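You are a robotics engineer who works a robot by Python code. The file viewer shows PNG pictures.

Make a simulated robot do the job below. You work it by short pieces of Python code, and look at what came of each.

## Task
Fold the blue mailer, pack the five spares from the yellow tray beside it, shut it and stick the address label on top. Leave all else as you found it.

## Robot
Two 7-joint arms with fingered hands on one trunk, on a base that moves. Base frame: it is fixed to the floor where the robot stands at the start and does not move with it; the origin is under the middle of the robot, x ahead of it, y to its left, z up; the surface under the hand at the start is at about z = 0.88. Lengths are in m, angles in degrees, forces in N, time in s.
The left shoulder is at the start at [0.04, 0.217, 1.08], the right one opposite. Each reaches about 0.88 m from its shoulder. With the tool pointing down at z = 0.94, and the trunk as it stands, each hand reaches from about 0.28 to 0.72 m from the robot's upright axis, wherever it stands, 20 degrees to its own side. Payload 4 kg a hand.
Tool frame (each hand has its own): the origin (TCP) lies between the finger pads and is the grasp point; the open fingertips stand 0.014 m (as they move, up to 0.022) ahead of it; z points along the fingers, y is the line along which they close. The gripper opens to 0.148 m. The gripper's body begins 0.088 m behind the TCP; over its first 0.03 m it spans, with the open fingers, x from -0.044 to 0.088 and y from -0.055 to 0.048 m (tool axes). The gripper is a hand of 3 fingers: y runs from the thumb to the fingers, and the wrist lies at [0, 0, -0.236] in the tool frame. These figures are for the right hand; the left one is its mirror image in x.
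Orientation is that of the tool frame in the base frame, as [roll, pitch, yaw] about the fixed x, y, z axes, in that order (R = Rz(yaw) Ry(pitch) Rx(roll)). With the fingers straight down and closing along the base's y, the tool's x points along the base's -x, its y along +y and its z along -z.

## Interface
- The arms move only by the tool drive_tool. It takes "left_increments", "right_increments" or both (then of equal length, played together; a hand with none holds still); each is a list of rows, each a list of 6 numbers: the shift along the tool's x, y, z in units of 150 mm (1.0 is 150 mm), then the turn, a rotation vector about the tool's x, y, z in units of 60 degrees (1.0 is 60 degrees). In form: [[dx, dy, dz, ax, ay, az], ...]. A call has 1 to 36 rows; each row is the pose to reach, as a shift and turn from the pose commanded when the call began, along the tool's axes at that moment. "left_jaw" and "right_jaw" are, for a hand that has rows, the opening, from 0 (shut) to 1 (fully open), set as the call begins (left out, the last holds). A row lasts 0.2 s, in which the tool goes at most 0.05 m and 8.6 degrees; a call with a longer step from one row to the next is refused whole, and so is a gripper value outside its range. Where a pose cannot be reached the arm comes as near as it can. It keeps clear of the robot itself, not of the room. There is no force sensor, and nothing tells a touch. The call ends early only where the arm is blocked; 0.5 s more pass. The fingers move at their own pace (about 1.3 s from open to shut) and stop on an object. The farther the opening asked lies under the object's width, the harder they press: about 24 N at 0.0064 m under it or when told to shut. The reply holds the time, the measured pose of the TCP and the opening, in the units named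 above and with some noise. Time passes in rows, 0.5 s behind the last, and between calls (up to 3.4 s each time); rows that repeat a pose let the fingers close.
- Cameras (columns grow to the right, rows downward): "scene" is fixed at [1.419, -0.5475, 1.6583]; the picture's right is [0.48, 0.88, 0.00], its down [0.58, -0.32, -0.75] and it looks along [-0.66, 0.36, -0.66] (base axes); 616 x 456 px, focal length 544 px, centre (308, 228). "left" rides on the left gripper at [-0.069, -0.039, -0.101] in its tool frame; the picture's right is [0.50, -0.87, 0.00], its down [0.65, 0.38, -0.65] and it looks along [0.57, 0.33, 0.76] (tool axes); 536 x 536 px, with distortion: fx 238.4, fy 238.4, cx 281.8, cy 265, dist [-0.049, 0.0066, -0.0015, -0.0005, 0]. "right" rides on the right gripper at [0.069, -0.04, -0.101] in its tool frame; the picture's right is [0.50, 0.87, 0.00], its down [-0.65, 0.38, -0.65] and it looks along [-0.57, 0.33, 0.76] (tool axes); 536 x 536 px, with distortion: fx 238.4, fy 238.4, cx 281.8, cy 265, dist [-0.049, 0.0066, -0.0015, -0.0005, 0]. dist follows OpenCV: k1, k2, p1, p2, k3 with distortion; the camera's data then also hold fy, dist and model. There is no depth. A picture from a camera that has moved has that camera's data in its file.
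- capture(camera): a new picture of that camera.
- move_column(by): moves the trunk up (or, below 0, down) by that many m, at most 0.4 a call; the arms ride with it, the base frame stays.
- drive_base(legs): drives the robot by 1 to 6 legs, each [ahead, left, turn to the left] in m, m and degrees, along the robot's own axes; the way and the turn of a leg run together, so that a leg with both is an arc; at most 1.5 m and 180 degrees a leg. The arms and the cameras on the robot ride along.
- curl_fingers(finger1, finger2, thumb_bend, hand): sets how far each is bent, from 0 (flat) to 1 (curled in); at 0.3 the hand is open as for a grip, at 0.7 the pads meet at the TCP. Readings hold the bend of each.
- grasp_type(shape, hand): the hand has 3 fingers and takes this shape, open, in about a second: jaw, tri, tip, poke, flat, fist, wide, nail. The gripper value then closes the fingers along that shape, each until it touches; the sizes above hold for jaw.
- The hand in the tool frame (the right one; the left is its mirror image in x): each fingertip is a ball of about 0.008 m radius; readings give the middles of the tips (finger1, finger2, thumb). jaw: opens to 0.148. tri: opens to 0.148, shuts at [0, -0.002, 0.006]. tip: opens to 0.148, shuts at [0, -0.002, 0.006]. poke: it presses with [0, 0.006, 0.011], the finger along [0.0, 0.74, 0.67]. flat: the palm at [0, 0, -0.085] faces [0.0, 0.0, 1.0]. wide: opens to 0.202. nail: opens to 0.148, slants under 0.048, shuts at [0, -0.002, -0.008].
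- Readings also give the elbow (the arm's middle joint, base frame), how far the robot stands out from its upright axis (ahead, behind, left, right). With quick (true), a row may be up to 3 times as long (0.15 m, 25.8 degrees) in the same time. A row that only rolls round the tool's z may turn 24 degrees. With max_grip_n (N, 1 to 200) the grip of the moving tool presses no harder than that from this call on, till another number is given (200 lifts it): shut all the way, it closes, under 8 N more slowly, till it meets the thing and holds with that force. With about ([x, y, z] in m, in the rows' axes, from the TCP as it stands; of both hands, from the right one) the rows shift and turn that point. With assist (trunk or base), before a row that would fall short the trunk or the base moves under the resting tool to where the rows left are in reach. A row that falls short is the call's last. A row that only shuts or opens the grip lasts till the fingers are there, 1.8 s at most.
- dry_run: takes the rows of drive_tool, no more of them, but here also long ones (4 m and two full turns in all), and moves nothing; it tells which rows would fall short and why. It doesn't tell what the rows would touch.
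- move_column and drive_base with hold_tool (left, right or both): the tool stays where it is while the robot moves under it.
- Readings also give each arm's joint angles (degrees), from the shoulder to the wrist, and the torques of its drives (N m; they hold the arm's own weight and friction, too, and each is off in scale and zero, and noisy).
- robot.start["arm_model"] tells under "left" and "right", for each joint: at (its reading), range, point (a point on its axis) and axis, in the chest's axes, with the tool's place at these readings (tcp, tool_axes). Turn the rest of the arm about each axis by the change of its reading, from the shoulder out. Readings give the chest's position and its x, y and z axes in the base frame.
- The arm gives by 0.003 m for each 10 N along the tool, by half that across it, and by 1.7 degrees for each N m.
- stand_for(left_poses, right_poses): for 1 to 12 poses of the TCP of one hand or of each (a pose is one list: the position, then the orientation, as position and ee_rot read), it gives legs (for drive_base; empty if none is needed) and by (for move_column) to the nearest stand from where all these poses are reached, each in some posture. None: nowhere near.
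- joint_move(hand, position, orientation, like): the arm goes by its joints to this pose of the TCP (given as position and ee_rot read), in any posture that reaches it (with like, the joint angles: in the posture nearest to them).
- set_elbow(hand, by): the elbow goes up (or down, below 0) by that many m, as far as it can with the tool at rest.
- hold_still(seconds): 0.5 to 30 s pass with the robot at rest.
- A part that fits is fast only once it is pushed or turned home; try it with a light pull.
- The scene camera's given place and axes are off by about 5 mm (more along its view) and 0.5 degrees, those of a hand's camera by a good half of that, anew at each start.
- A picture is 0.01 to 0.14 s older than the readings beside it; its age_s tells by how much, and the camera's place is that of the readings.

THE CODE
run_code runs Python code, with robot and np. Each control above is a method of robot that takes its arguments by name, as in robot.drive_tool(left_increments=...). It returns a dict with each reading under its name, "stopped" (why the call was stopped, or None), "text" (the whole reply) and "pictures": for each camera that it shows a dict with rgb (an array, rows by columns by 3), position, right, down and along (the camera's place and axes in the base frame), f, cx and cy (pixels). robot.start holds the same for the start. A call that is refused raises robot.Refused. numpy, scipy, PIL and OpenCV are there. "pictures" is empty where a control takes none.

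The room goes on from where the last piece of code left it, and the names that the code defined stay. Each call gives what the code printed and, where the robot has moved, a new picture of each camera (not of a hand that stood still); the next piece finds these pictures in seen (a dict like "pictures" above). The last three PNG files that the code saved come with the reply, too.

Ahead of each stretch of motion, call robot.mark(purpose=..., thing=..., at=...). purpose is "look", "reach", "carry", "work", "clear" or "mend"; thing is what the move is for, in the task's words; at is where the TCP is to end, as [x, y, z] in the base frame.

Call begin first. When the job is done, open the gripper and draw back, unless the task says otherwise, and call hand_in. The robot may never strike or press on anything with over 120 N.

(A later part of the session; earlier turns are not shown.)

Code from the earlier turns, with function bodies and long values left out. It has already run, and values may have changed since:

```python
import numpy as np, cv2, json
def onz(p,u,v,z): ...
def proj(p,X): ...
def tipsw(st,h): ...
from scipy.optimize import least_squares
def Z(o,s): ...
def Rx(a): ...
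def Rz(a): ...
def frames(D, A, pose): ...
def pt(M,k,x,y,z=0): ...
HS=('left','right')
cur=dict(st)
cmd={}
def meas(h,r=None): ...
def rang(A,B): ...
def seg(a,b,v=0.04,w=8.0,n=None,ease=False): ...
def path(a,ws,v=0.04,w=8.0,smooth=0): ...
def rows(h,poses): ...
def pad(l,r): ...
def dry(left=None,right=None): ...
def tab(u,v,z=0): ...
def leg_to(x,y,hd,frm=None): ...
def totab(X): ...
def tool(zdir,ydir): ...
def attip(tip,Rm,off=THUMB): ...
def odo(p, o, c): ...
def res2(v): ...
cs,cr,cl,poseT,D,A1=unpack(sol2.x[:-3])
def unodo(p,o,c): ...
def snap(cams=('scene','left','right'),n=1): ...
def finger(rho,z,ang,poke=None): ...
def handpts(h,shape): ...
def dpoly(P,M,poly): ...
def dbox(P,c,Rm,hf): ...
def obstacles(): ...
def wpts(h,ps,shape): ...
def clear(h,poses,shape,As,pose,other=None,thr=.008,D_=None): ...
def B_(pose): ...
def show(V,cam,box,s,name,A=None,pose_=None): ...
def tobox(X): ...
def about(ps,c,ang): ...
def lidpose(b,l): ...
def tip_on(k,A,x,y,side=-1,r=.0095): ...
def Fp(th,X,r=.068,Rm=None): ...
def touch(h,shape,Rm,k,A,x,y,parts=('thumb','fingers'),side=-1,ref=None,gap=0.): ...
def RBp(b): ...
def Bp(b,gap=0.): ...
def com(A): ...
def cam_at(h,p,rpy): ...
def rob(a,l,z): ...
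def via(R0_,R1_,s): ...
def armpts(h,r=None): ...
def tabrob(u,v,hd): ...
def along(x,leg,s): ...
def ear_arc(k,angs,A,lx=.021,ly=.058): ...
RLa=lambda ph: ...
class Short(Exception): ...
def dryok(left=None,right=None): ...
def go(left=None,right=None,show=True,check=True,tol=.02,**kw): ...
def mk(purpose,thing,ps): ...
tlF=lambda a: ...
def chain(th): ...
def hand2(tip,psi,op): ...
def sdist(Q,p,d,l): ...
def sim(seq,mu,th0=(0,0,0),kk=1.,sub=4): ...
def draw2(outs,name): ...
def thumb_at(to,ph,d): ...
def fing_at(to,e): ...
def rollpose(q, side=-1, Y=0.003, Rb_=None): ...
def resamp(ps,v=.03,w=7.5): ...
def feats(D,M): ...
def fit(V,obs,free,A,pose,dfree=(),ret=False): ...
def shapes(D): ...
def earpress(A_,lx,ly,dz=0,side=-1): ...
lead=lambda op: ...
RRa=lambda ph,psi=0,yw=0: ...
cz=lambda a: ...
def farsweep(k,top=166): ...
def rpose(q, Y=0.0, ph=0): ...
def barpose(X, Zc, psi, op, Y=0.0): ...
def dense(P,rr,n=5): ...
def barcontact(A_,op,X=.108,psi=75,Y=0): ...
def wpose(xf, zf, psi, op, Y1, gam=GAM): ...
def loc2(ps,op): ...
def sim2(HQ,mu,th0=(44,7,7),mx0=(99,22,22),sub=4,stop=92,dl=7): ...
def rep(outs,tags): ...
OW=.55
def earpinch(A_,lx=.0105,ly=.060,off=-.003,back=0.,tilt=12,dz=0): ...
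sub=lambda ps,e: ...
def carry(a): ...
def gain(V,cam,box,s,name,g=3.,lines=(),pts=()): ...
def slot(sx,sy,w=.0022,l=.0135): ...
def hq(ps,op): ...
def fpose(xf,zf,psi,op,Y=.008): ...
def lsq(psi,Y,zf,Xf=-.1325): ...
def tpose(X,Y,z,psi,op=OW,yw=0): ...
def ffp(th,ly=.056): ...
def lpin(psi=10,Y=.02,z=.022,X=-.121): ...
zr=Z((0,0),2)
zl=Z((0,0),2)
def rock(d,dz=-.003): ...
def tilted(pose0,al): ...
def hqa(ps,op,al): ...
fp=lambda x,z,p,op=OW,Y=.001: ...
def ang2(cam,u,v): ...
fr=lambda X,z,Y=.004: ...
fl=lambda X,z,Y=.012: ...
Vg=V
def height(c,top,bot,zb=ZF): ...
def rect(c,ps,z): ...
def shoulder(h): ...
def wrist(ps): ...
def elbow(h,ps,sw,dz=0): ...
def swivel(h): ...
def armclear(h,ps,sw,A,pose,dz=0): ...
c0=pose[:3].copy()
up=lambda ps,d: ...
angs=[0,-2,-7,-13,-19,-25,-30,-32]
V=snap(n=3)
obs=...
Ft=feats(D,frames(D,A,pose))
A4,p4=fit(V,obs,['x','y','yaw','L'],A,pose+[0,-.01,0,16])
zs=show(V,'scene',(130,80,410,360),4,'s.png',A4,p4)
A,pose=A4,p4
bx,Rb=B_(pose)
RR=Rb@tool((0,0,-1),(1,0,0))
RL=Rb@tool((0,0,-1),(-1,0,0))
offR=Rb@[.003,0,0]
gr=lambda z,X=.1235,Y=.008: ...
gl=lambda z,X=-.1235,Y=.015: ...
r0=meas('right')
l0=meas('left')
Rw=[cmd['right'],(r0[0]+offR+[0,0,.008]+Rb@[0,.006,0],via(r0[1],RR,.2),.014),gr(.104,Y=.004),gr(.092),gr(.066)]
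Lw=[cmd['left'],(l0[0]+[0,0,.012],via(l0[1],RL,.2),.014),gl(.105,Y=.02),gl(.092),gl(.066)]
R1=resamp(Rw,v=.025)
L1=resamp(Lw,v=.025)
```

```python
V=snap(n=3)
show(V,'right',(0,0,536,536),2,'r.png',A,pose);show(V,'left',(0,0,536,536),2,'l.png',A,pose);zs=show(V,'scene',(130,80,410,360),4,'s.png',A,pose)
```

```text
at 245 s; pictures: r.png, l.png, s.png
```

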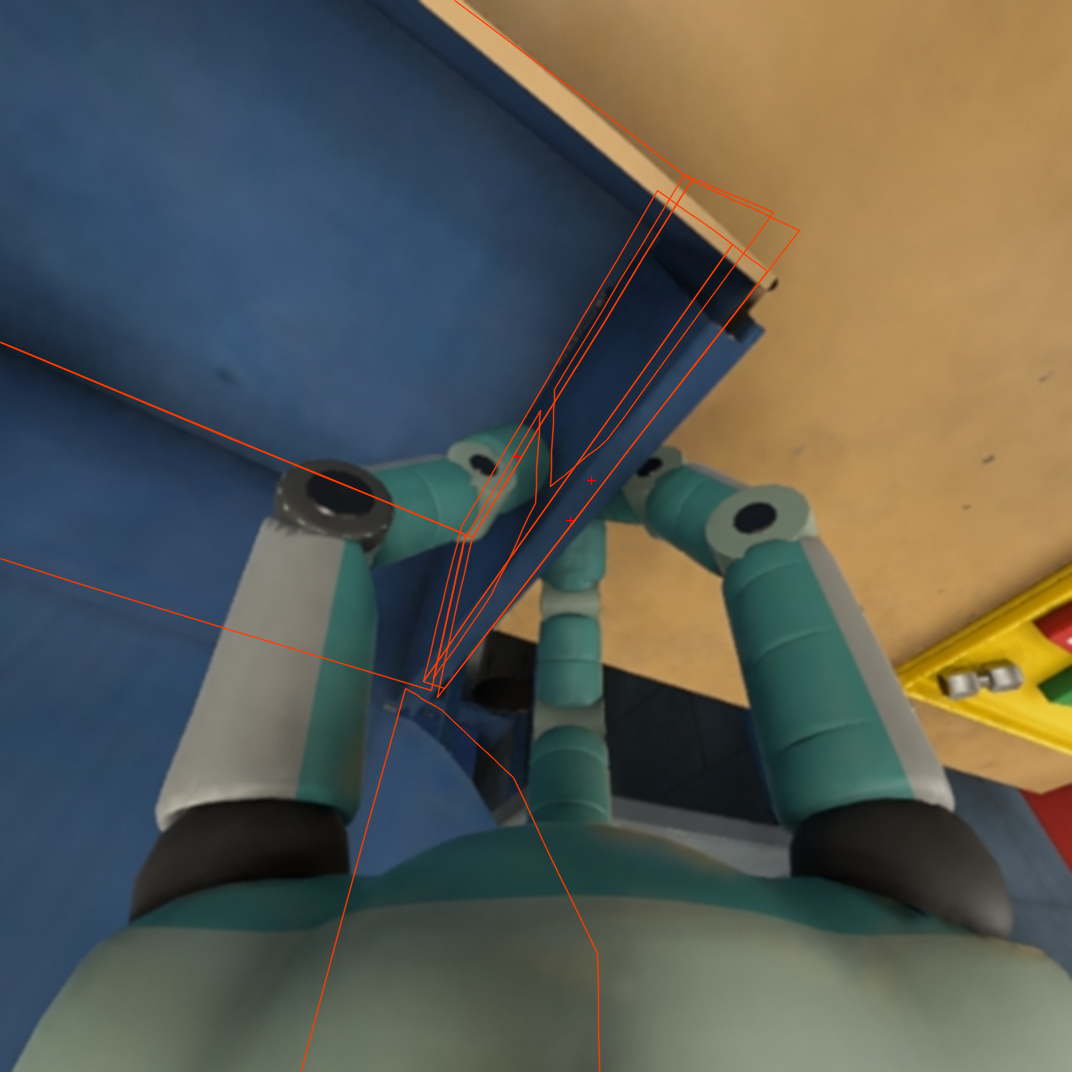

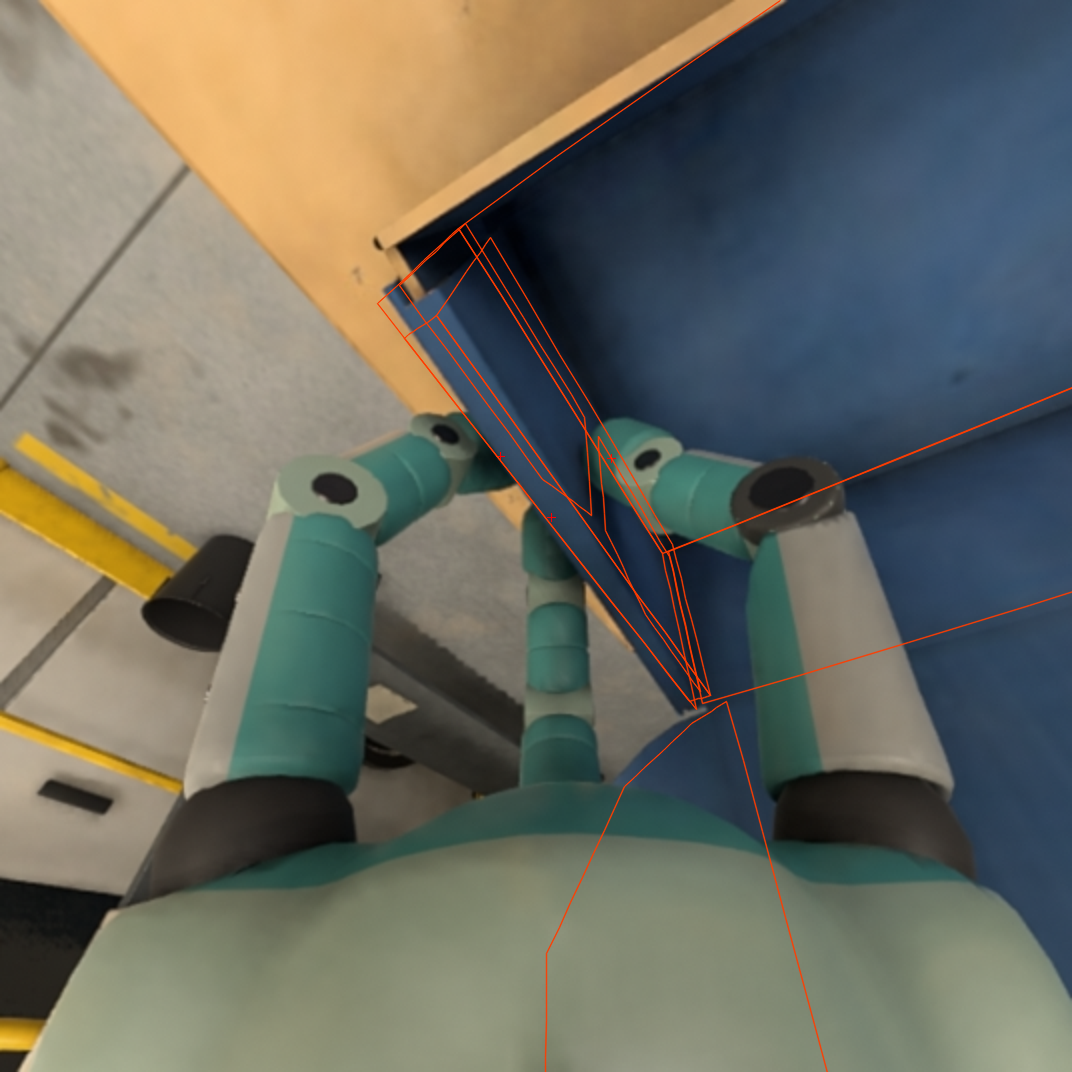

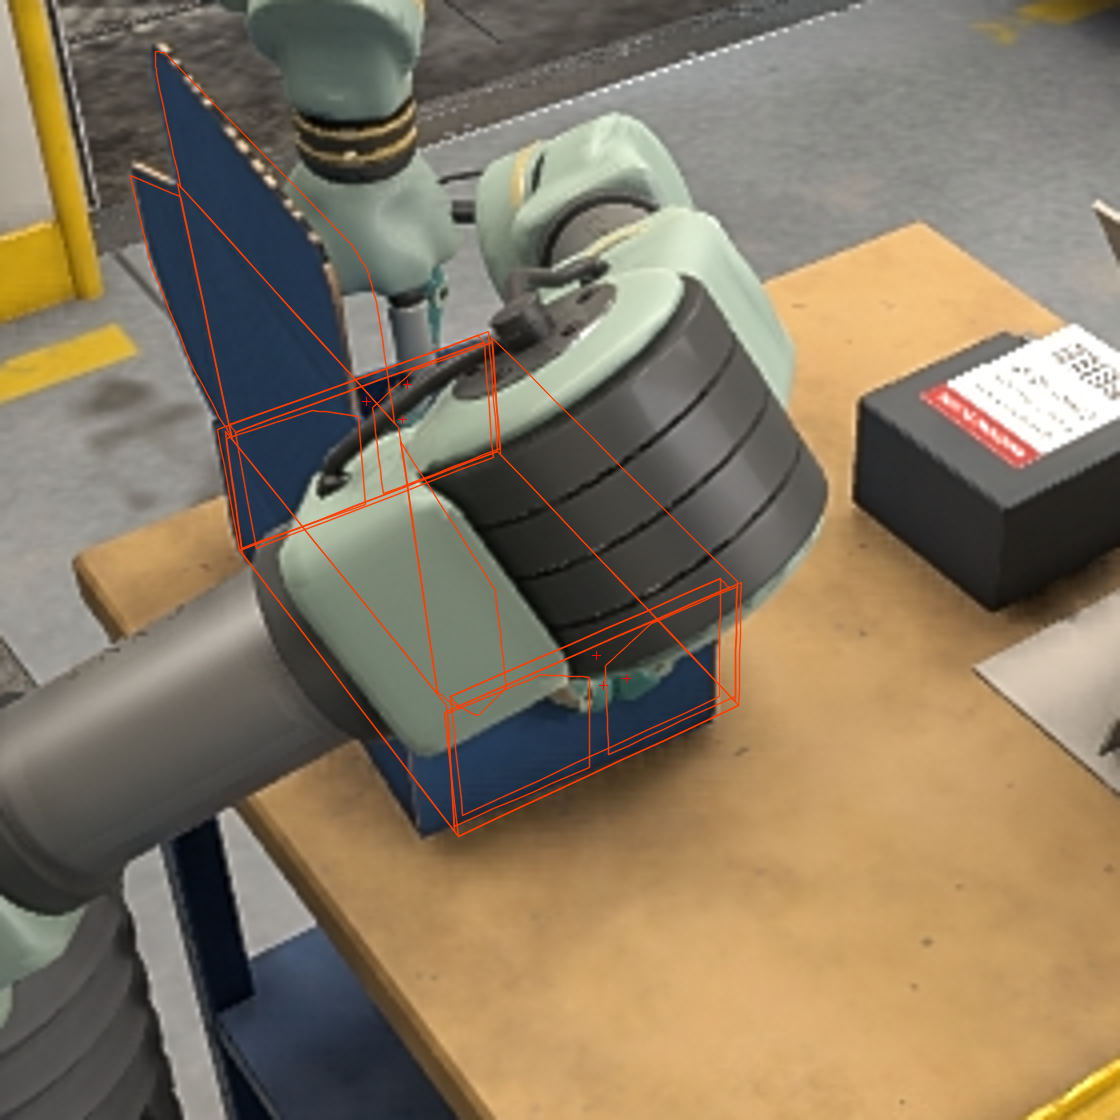

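```python
obs={'scene':{'base1o':zs(422,837),'base2o':zs(716,720),'dN4m':zs(133,165)},
 'right':{'oF3m':zr(758,327),'iF3o':zr(645,253)},'left':{'oN2m':zl(389,290),'B2':zl(695,712)}}
A,pose=fit(V,obs,['x','y','yaw','L'],A,pose+[0,-.005,0,-4]);bx,Rb=B_(pose)
gain(V,'right',(260,110,340,200),10,'r.png',g=3.5)
c0=pose[:3].copy();dy=-14-pose[3];sh=np.array([0,.002,0])
def turned(ps,s):
    q=about(ps,c0,dy*s);return (q[0]+sh*s,q[1])
ss=[.12,.38,.66,.89,1]
L1=[turned(cmd['left'],s) for s in ss];R1=[turned(cmd['right'],s) for s in ss]
mk('carry','blue mailer: turn it so the lid is out of the way for packing',R1[-1])
go(left=L1,right=R1)
pose=np.r_[pose[:3]+sh,-14];bx,Rb=B_(pose);print(totab(bx(.125,-.083)))
V=snap(n=3)
show(V,'right',(0,0,536,536),2,'r2.png',A,pose);zs=show(V,'scene',(130,80,410,360),4,'s.png',A,pose)
```

```text
fit {'x': (0.636, 0.0009), 'y': (-0.2669, 0.0007), 'yaw': (1.2, 0.3), 'L': (-3.0, 1.0)} rms 1.58 table [0.1815 0.1433 0.8826]
left [ 0.5184 -0.2198  0.9484] [-179.9, 0.2, -100.6] err mm [-0.4  0.7 -0.2] deg [ 0.1 -0.2  0.1] gap 0.0121 bend [0.7, 0.71, 0.66] 
   q [117.4, 19.7, -113.3, 91.9, -91.6, 91.7, -72.5] tau [17.52, 1.99, 5.76, -3.18, -0.03, -0.15, 0.06] elb [0.3087, -0.4041, 1.2329]
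right [ 0.7606 -0.2722  0.9497] [-180.0, 0.0, 79.6] err mm [-2.8  0.7  1.1] deg [ 0.  -0.  -0.1] gap 0.0119 bend [0.71, 0.7, 0.66] 
   q [130.7, 31.5, -124.7, 116.9, -85.2, 79.5, -24.4] tau [11.48, -1.6, 6.45, -2.39, 0.16, -0.24, 0.04] elb [1.0106, -0.3589, 1.2836]
t 246.4 chest [0.6734, -0.7065, 1.0838]
[0.2689 0.0232 0.8826]
at 246 s; pictures: scene, right, left, r.png, r2.png, s.png
```

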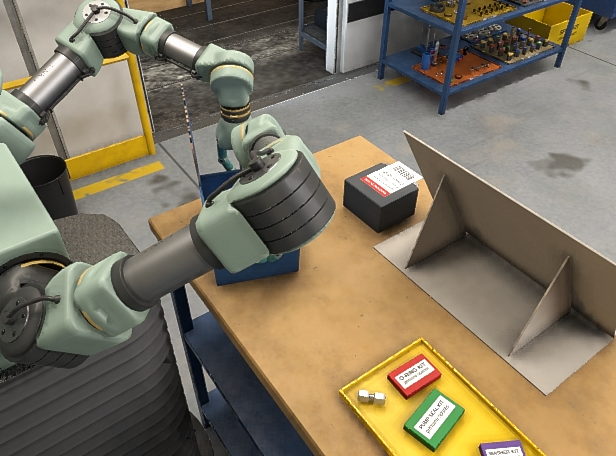

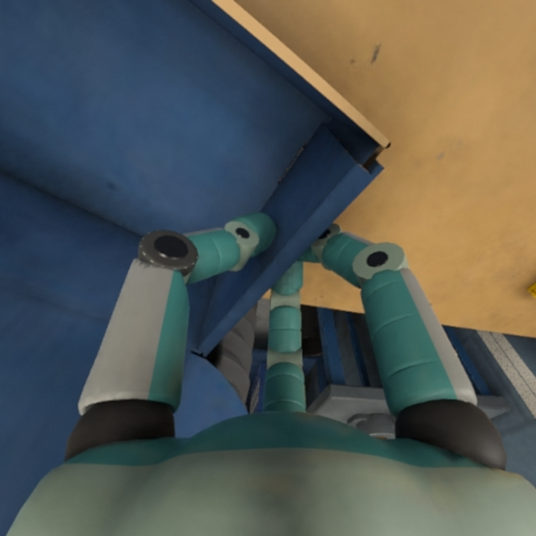

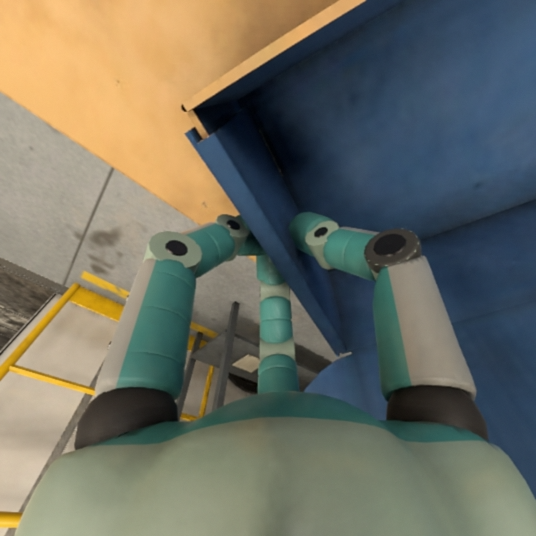

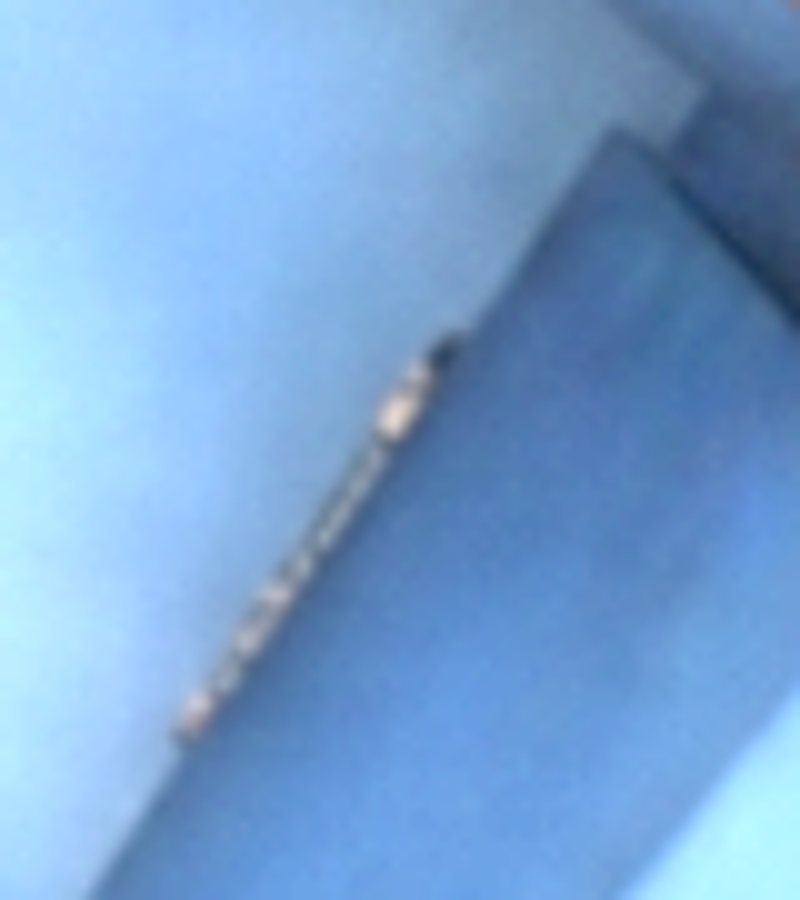

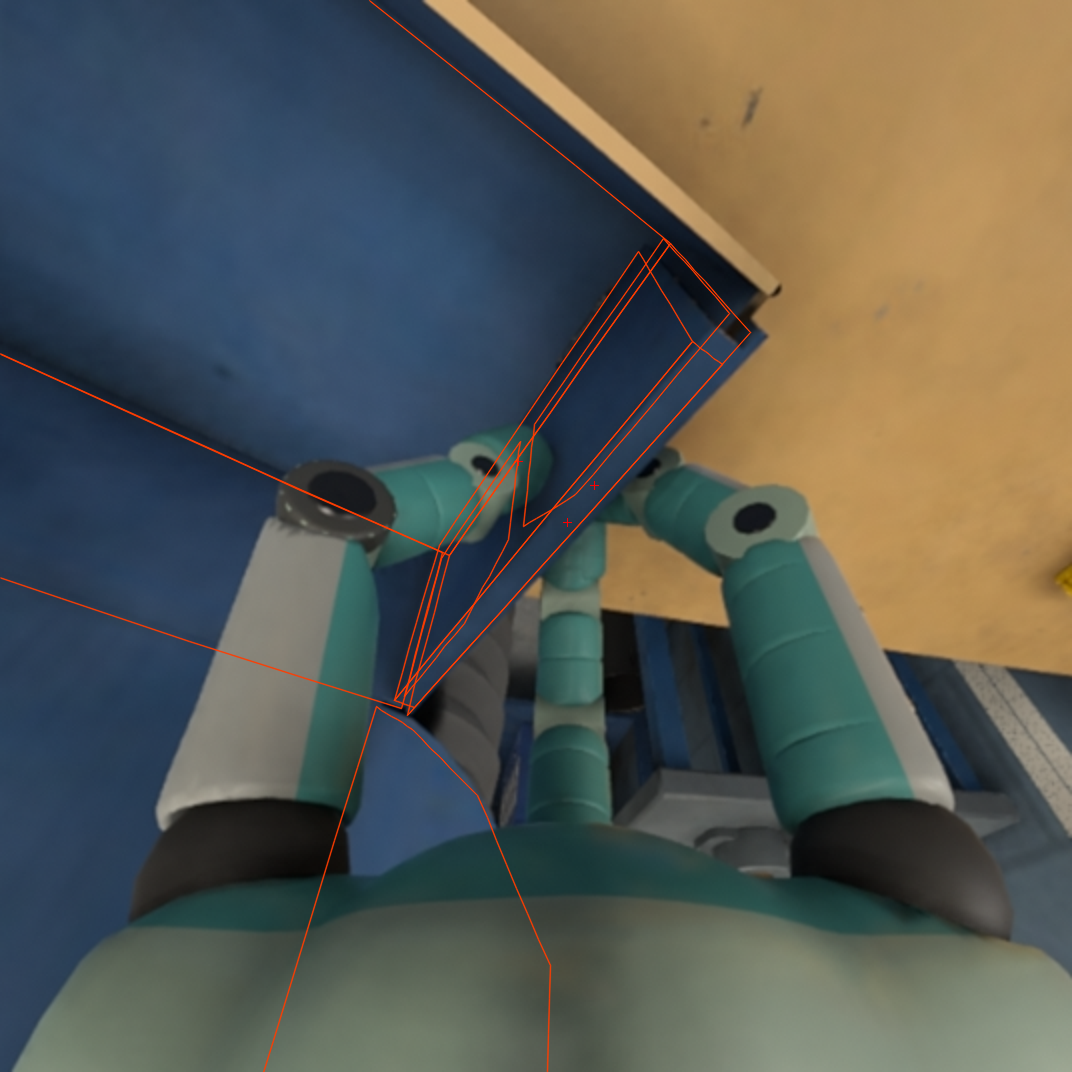

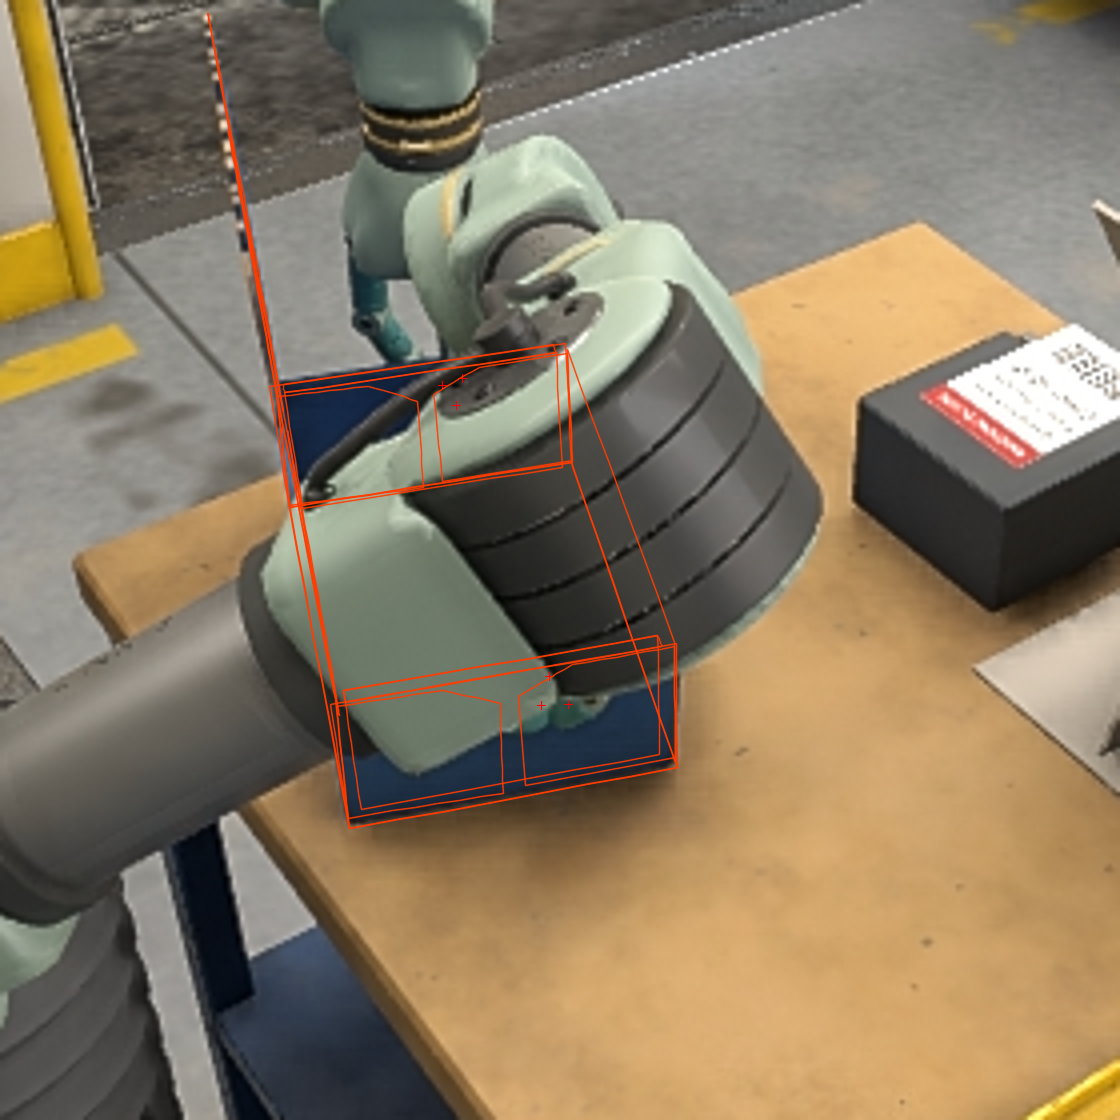

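```python
A['F']=86
def Rv(az): a=np.radians(az);return tool((0,0,-1),(-np.cos(a),-np.sin(a),0))
ud=lambda az:np.array([np.cos(np.radians(az)),np.sin(np.radians(az)),0.])
Gc=np.array([1.1501,-.1856,0]);Gaz=108.3
HG=(Gc+.008*ud(Gaz)+[0,0,.958],Rv(Gaz+120))
r0=cmd['right'];l0=cmd['left']
Rw=[r0,(r0[0]+Rb@[.003,0,.004],r0[1],.004),(r0[0]+Rb@[.005,0,.035],r0[1]),(r0[0]+Rb@[.03,.012,.065],via(r0[1],HG[1],.06)),(np.array([.95,-.235,1.015]),via(r0[1],HG[1],.5)),(HG[0]+[-.03,-.008,.035],via(r0[1],HG[1],.95)),HG]
Lw=[l0,(l0[0]+Rb@[-.002,0,.004],l0[1],.004),(l0[0]+Rb@[-.003,0,.035],l0[1]),(l0[0]+Rb@[-.02,.005,.06],l0[1]),(bx(-.215,.03,.14),l0[1])]
R1=resamp(Rw,v=.046,w=8.3);L1=resamp(Lw,v=.035);print(len(R1),len(L1))
clear('right',R1,OW,A,pose,thr=.004);clear('left',L1,.3,A,pose,thr=.004)
mk('reach','pump seal kit',HG)
go(left=L1,right=R1,left_jaw=.3,right_jaw=OW)
V=snap(n=4)
zr=show(V,'right',(0,0,536,536),2,'r.png');zs=show(V,'scene',(130,80,410,360),4,'s.png',A,pose)
```

```text
12 5
   left ('fingers', 'oN') min 3.7 mm at 0 rows 0 - 0
left [ 0.437  -0.1837  1.0213] [179.7, -0.2, -100.8] err mm [ 2.4  0.1 -1.3] deg [-0.3  0.2  0.3] gap 0.0447 bend [0.58, 0.58, 0.58] 
   q [123.7, 22.6, -117.9, 76.3, -89.5, 103.6, -97.2] tau [18.54, 0.33, 4.92, -3.24, -0.1, 0.01, 0.13] elb [0.2956, -0.4261, 1.2648]
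right [ 1.1435 -0.1769  0.9558] [-180.0, 0.1, 138.3] err mm [-4.1  1.1 -2.2] deg [ 0.  -0.1 -0. ] gap 0.0811 bend [0.48, 0.48, 0.48] 
   q [131.2, 67.2, -129.7, 78.1, -112.4, 112.8, -160.8] tau [9.04, -10.26, 7.4, -0.63, 0.2, -0.12, 0.07] elb [1.1848, -0.4551, 1.1789]
t 250.1 chest [0.6733, -0.7076, 1.0819]
at 250 s; pictures: scene, right, left, r.png, s.png
```

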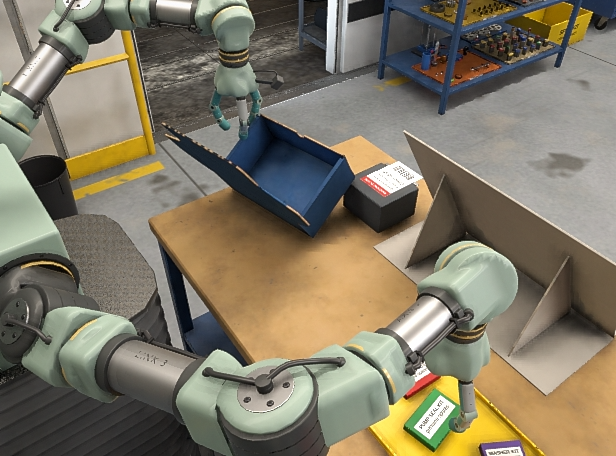

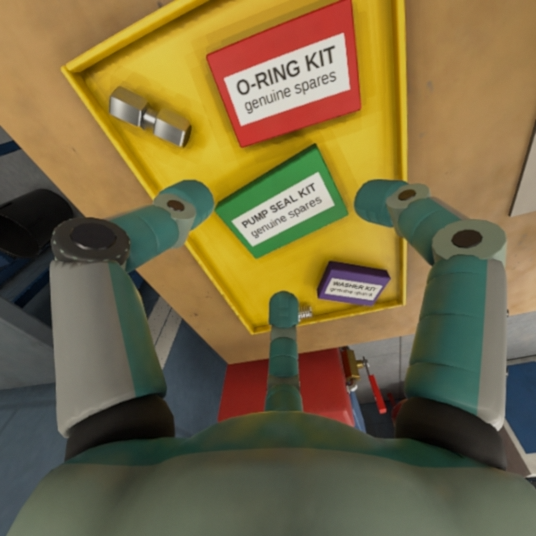

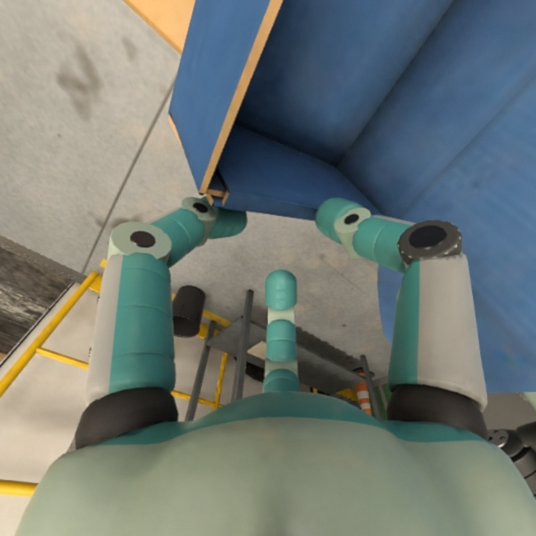

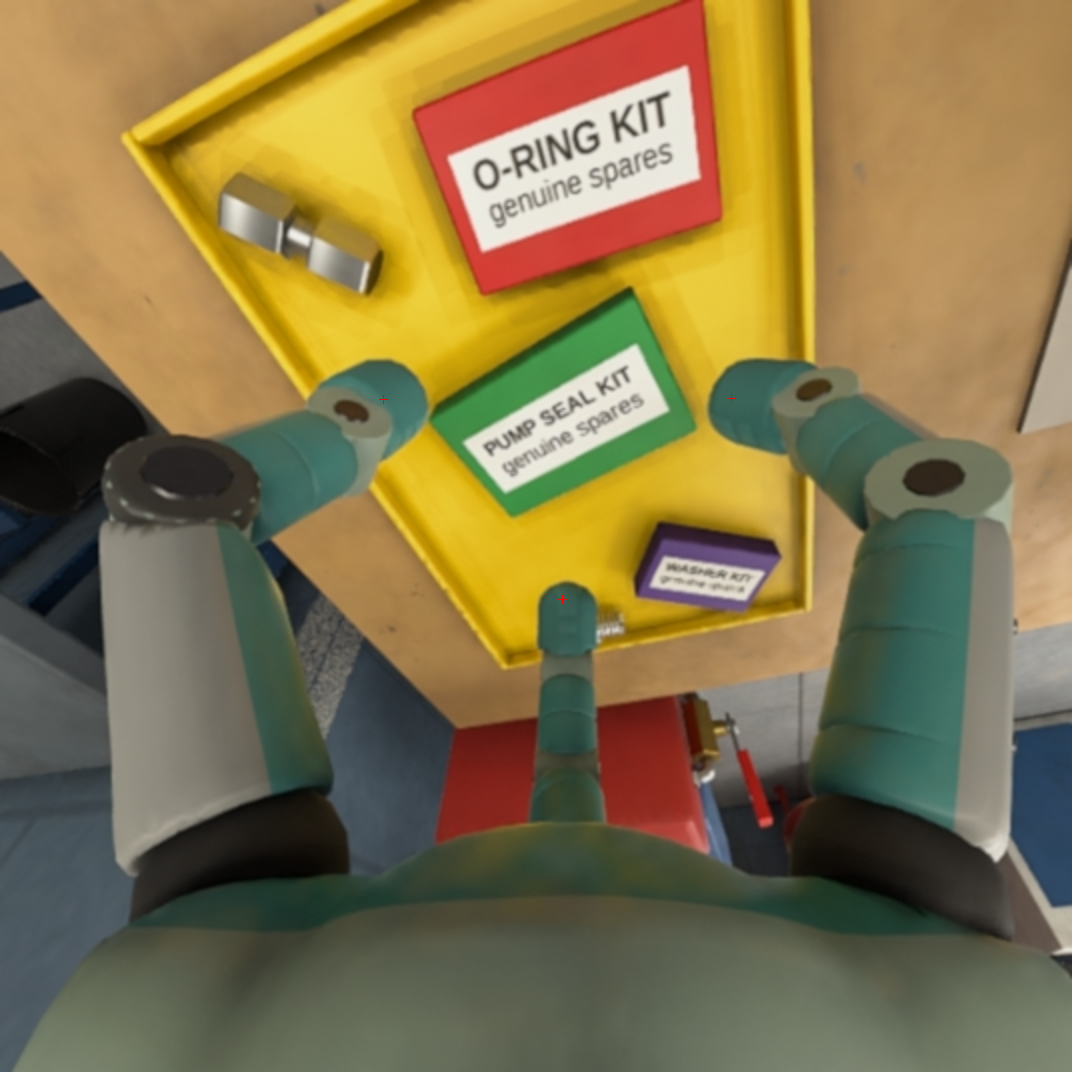

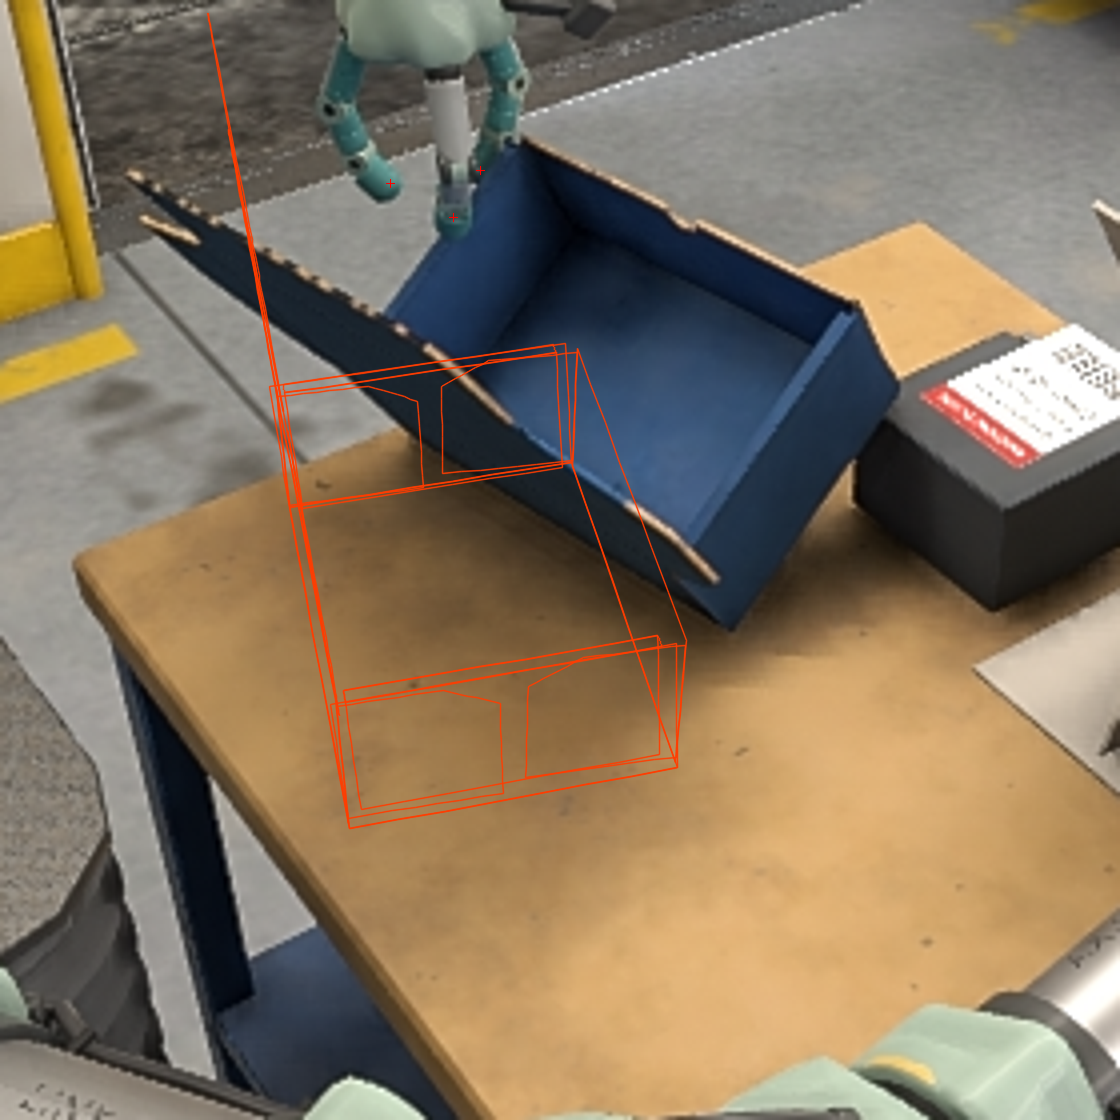

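```python
print(cur['left_fingertips'],cur['left_bend'],tipsw(cur,'left'))
VG=V
zs=gain(V,'scene',(150,95,390,255),5,'s.png',g=1.5);zl=gain(V,'left',(0,0,536,536),2,'l.png',g=1.4)
```

```text
[[-0.0258, 0.0151, 0.006], [0.0258, 0.0149, 0.0054], [0.0001, -0.0302, 0.005]] [0.58, 0.58, 0.58] [[ 0.427  -0.1555  1.0153]
 [ 0.4175 -0.2063  1.0161]
 [ 0.4666 -0.1895  1.0161]]
at 250 s; pictures: s.png, l.png
```

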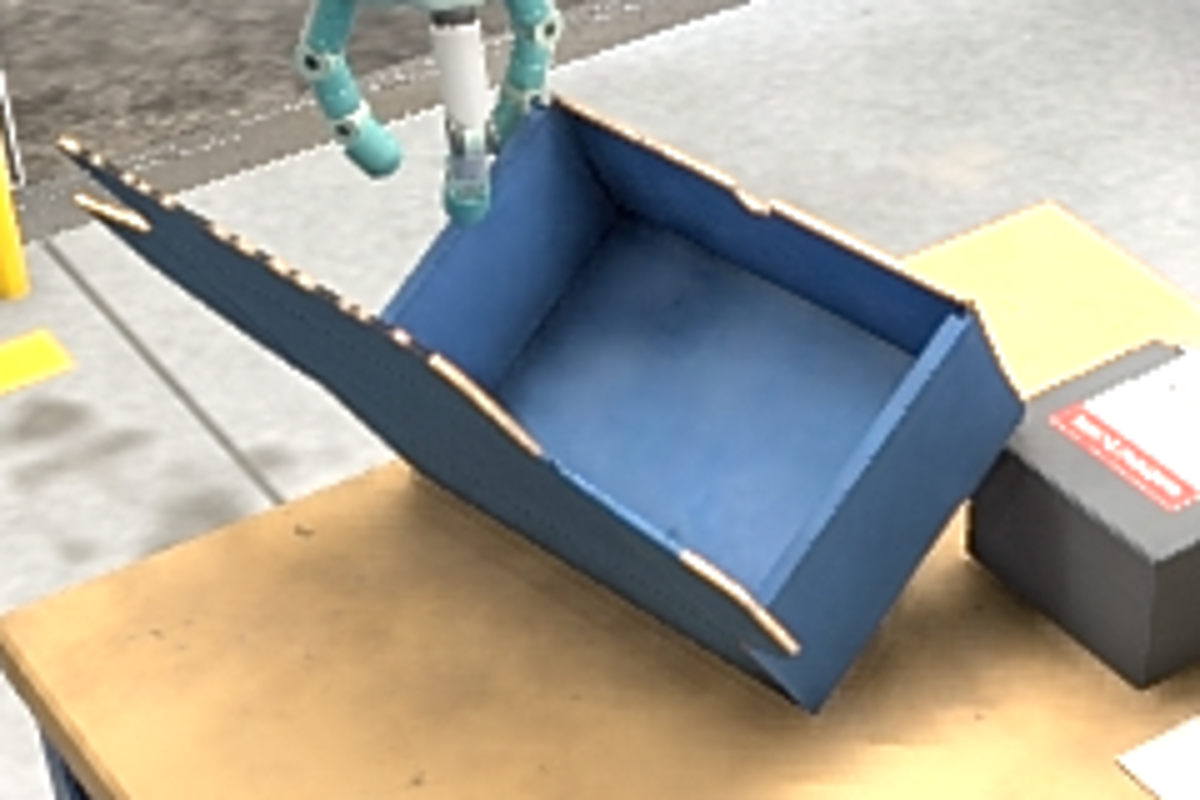

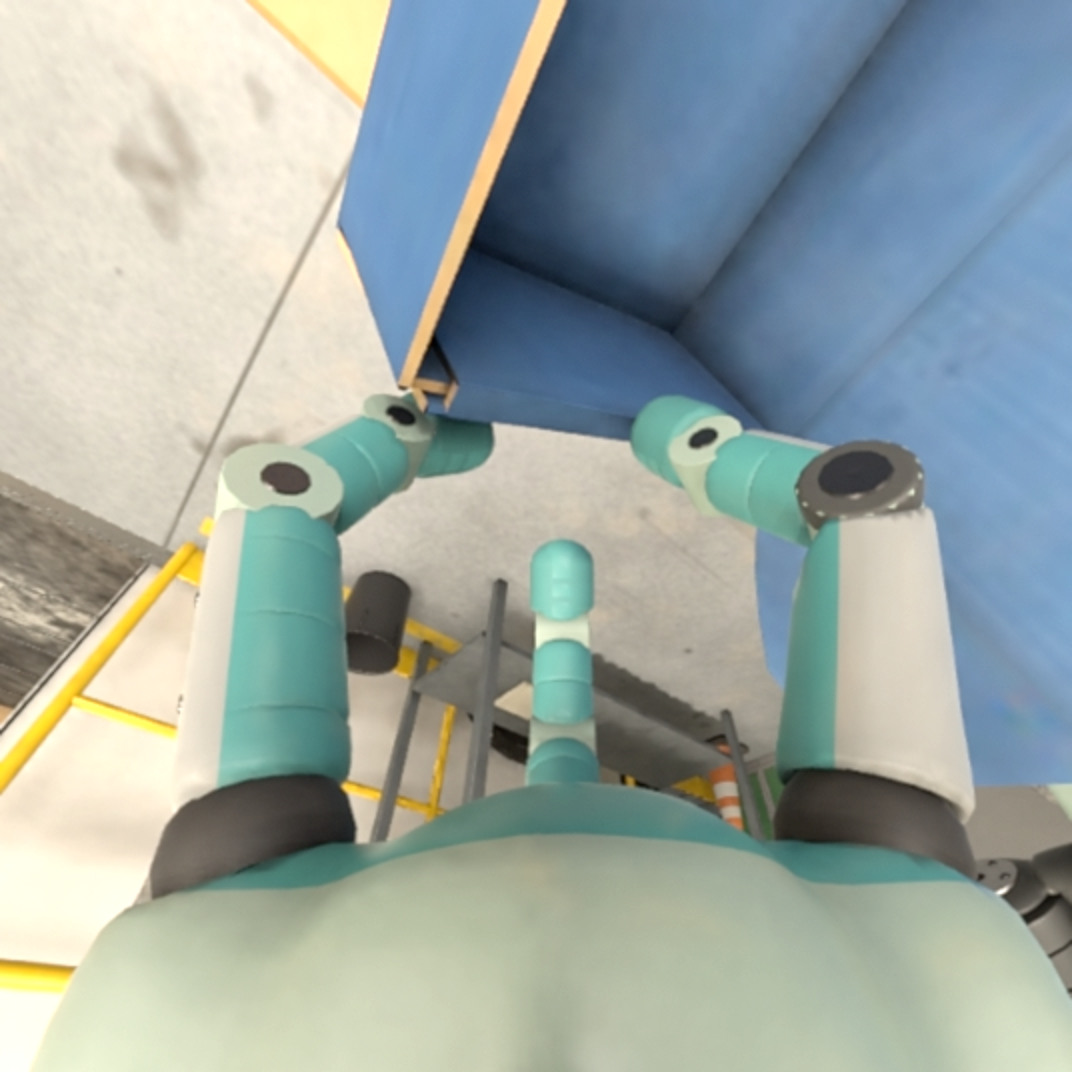

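```python
Ft=feats(D,frames(D,A,pose));print({k:tobox(Ft[k]).round(3) for k in('F2','F3','iN2o','iN3o','T3','T4','T5','T6')})
obs={'scene':{'base1o':zs(812,712),'base2o':zs(1022,408),'F2m':zs(970,303),'F3m':zs(553,98),'dF4m':zs(687,555),'dN4m':zs(78,200)},
 'left':{'F3m':zl(405,385),'base3o':zl(340,228),'iN3o':zl(673,333)}}
Ft=feats(D,frames(D,A,pose))
if tobox(Ft['iN3o'])[1]>0: obs['left']['iN2o']=obs['left'].pop('iN3o')
A5,p5=fit(V,obs,['x','y','z','yaw','rx','ry','L'],{**A,'rx':35},np.array([.6,-.17,.93,15.]))
show(V,'scene',(150,95,390,255),5,'s.png',A5,p5);show(V,'left',(0,0,536,536),2,'l.png',A5,p5)
M5=frames(D,A5,p5);F5=feats(D,M5)
for k in('base0o','base1o','base2o','base3o','oN2o','oN3o','T3','T6','dF4','dN4'): print(k,F5[k].round(4),totab(F5[k]).round(3))
Mi=np.linalg.inv(M5['base']);print([(Mi@[*t,1])[:3].round(4) for t in tipsw(cur,'left')])
S_=shapes(D)
def cg(M):
    tot=0;c=0
    for k,P in S_.items():
        P=np.array(P,float);x,y=P.T;cr=x*np.roll(y,-1)-np.roll(x,-1)*y;a=cr.sum()/2;cx=((x+np.roll(x,-1))*cr).sum()/6/a;cy=((y+np.roll(y,-1))*cr).sum()/6/a
        tot+=abs(a);c=c+abs(a)*pt(M,k,cx,cy)
    return c/tot
C5=cg(M5);e=F5['base1o']-F5['base0o'];e/=np.linalg.norm(e);print('cg',C5,(Mi@[*C5,1]).round(3),'side of edge',np.cross(e,C5-F5['base0o'])[2])
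```

```text
{'F2': array([0.12 , 0.086, 0.081]), 'F3': array([-0.12 ,  0.086,  0.081]), 'iN2o': array([-0.113,  0.073,  0.004]), 'iN3o': array([-0.113, -0.073,  0.004]), 'T3': array([-0.103, -0.081,  0.308]), 'T4': array([-0.09 , -0.081,  0.313]), 'T5': array([ 0.09 , -0.081,  0.313]), 'T6': array([ 0.103, -0.081,  0.308])}
fit {'x': (0.5642, 0.0016), 'y': (-0.1258, 0.0011), 'z': (0.9241, 0.0019), 'yaw': (19.6, 0.6), 'rx': (31.6, 0.9), 'ry': (-2.9, 0.7), 'L': (-2.2, 1.5)} rms 1.62 table [0.1273 0.292  0.9241]
base0o [ 0.4694 -0.2267  0.8743] [0.021 0.203 0.874]
base1o [ 0.704  -0.1503  0.8851] [0.263 0.251 0.885]
base2o [ 0.6583 -0.0218  0.9689] [0.233 0.384 0.969]
base3o [ 0.4237 -0.0983  0.9581] [-0.009  0.336  0.958]
oN2o [ 0.4318 -0.1429  1.0309] [-0.006  0.291  1.031]
oN3o [ 0.4774 -0.2714  0.9471] [0.024 0.158 0.947]
T3 [ 0.5277 -0.377   1.1406] [0.061 0.047 1.141]
T6 [ 0.7234 -0.3133  1.1496] [0.263 0.087 1.15 ]
dF4 [ 0.7879 -0.2338  1.0636] [0.336 0.158 1.064]
dN4 [ 0.4363 -0.3484  1.0475] [-0.027  0.086  1.047]
[array([-0.1356,  0.0631,  0.0753]), array([-0.1603,  0.0255,  0.1006]), array([-0.1084,  0.025 ,  0.0983])]
cg [ 0.5809 -0.1846  0.9791] [-0.    -0.023  0.079  1.   ] side of edge 0.005537516791189669
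at 250 s; pictures: s.png, l.png
```

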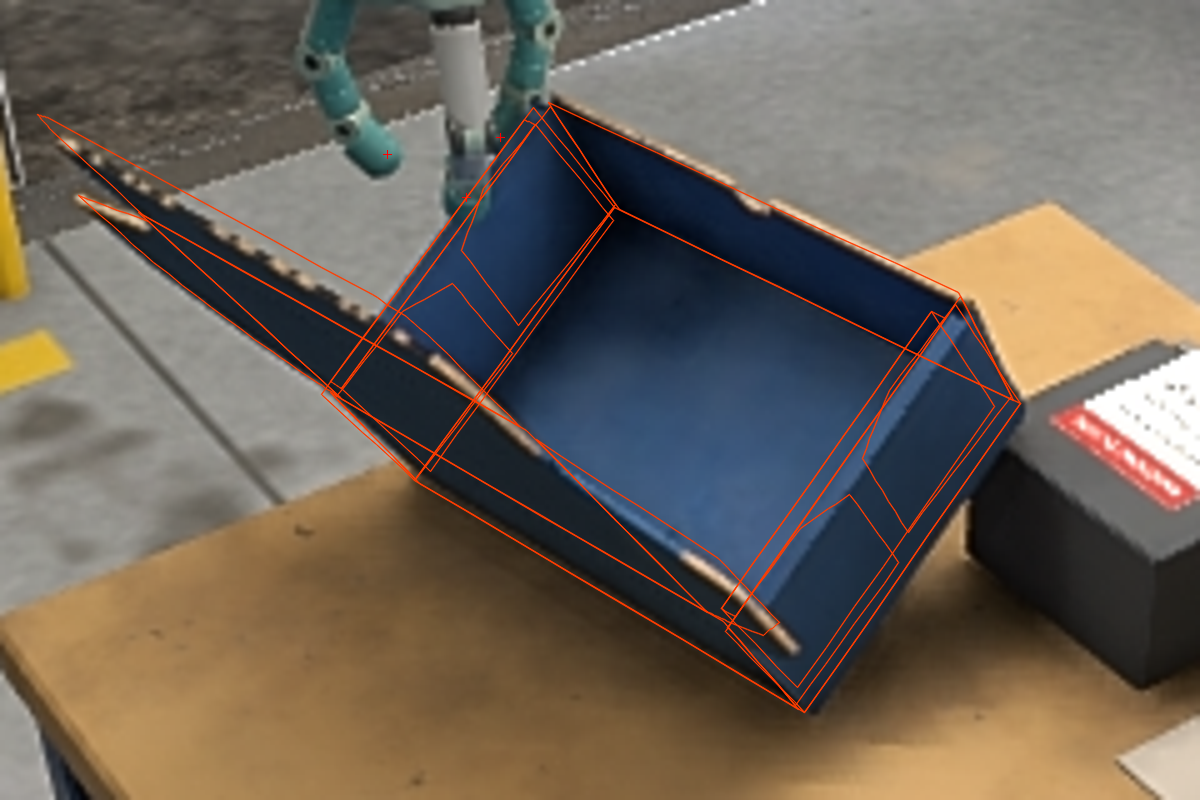

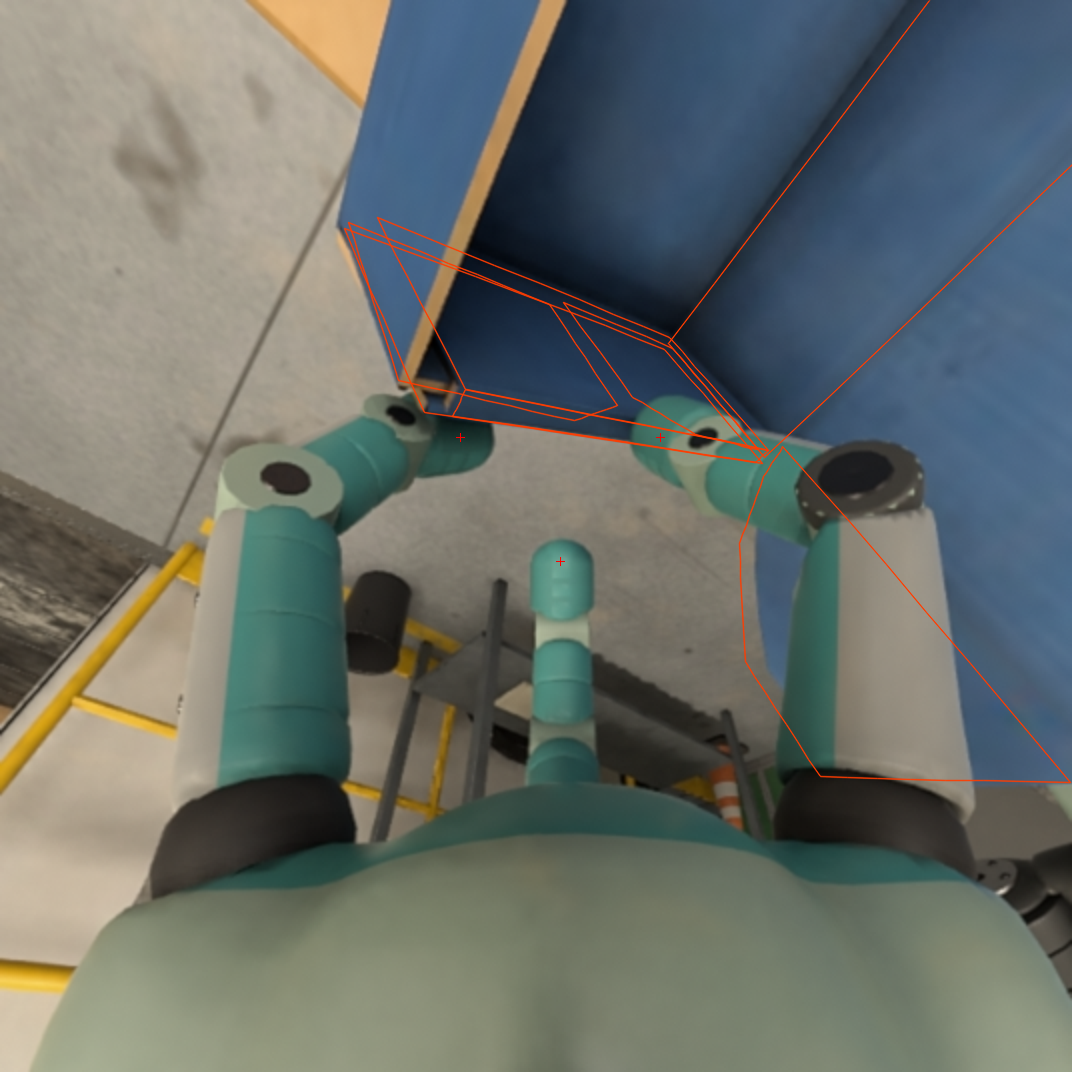

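```python
def onedge(x,y,yaw,rx):
    return np.r_[np.array([x,y,.8796])+Rz(yaw)@Rx(rx)@[0,D['b']+.0015,.003],yaw]
def res(v):
    F=feats(D,frames(D,{**A5,'rx':v[3],'ry':0,'L':v[4]},onedge(*v[:4])));r=[]
    for c,O in obs.items():
        X=np.array([F[k] for k in O]);dist=np.linalg.norm(X-V[c]['position'],axis=1)[:,None];r+=list(((proj(V[c],X)-np.array(list(O.values())))/np.hypot(.6,.0012*V[c]['f']/dist)).ravel())
    return np.array(r)
s=least_squares(res,[.587,-.188,19.6,31.6,-2],x_scale=[.01,.01,3,3,3],loss='soft_l1');print(s.x,np.sqrt(np.mean(s.fun**2)))
A6={**A5,'rx':s.x[3],'ry':0,'L':s.x[4]};p6=onedge(*s.x[:4]);M6=frames(D,A6,p6);Mi=np.linalg.inv(M6['base'])
print('tips',[(Mi@[*t,1])[:3].round(4) for t in tipsw(cur,'left')])
c=V['scene'];z4=Z((130,80),4);BL=[onz(Vg['scene'] if 'scene' in Vg else c,*z4(*p),.953) for p in((858,400),(1003,510))];print('block near top edge',BL,[(Mi@[*p,1])[:3].round(4) for p in np.linspace(*BL,5)])
RLb=Rz(p6[3])@tool((0,0,-1),(-1,0,0));PIN=np.array([-.1205,.04,.052,1])
G=attip((M6['base']@PIN)[:3],RLb,np.array([0,0,.006]));l0=cmd['left'];print(G[0],l0[0])
Lw=[l0,(np.r_[G[0][:2]*.55+l0[0][:2]*.45,l0[0][2]+.002],via(l0[1],RLb,.6)),(np.r_[G[0][:2],l0[0][2]-.008],RLb),G]
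L1=resamp(Lw,v=.015,w=7);print(len(L1))
for q in L1: print([(Mi@[*(q[0]+q[1]@t),1])[:3].round(3).tolist() for t in np.array(cur['left_fingertips'])])
clear('left',L1,.36,A6,p6,thr=.004)
```

```text
[ 0.5859 -0.1886 18.5916 32.6944 -2.6762] 3.14902458351416
tips [array([-0.1401,  0.0608,  0.0669]), array([-0.1652,  0.0233,  0.0919]), array([-0.1133,  0.0236,  0.0918])]
block near top edge [array([ 0.6419, -0.0352,  0.953 ]), array([ 0.7555, -0.0193,  0.953 ])] [array([ 0.102 ,  0.0655, -0.0101]), array([ 0.1302,  0.061 , -0.0073]), array([ 0.1584,  0.0566, -0.0044]), array([ 0.1866,  0.0521, -0.0016]), array([0.2148, 0.0477, 0.0013])]
[ 0.4485 -0.1583  0.9975] [ 0.4346 -0.1838  1.0226]
6
[[-0.142, 0.065, 0.066], [-0.161, 0.026, 0.093], [-0.11, 0.031, 0.09]]
[[-0.141, 0.069, 0.065], [-0.155, 0.027, 0.092], [-0.105, 0.037, 0.086]]
[[-0.139, 0.071, 0.063], [-0.149, 0.029, 0.091], [-0.1, 0.043, 0.082]]
[[-0.137, 0.071, 0.057], [-0.141, 0.028, 0.085], [-0.094, 0.047, 0.073]]
[[-0.136, 0.069, 0.049], [-0.135, 0.026, 0.078], [-0.09, 0.048, 0.064]]
[[-0.136, 0.062, 0.038], [-0.135, 0.019, 0.066], [-0.09, 0.04, 0.053]]
   left ('thumb', 'sN') min 1.4 mm at 0 rows 0 - 0
   left ('thumb', 'iN') min 0.4 mm at 0 rows 0 - 1
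   left ('fingers', 'oN') min 1.8 mm at 4 rows 3 - 5
at 250 s; pictures: none, as the robot has not moved
```

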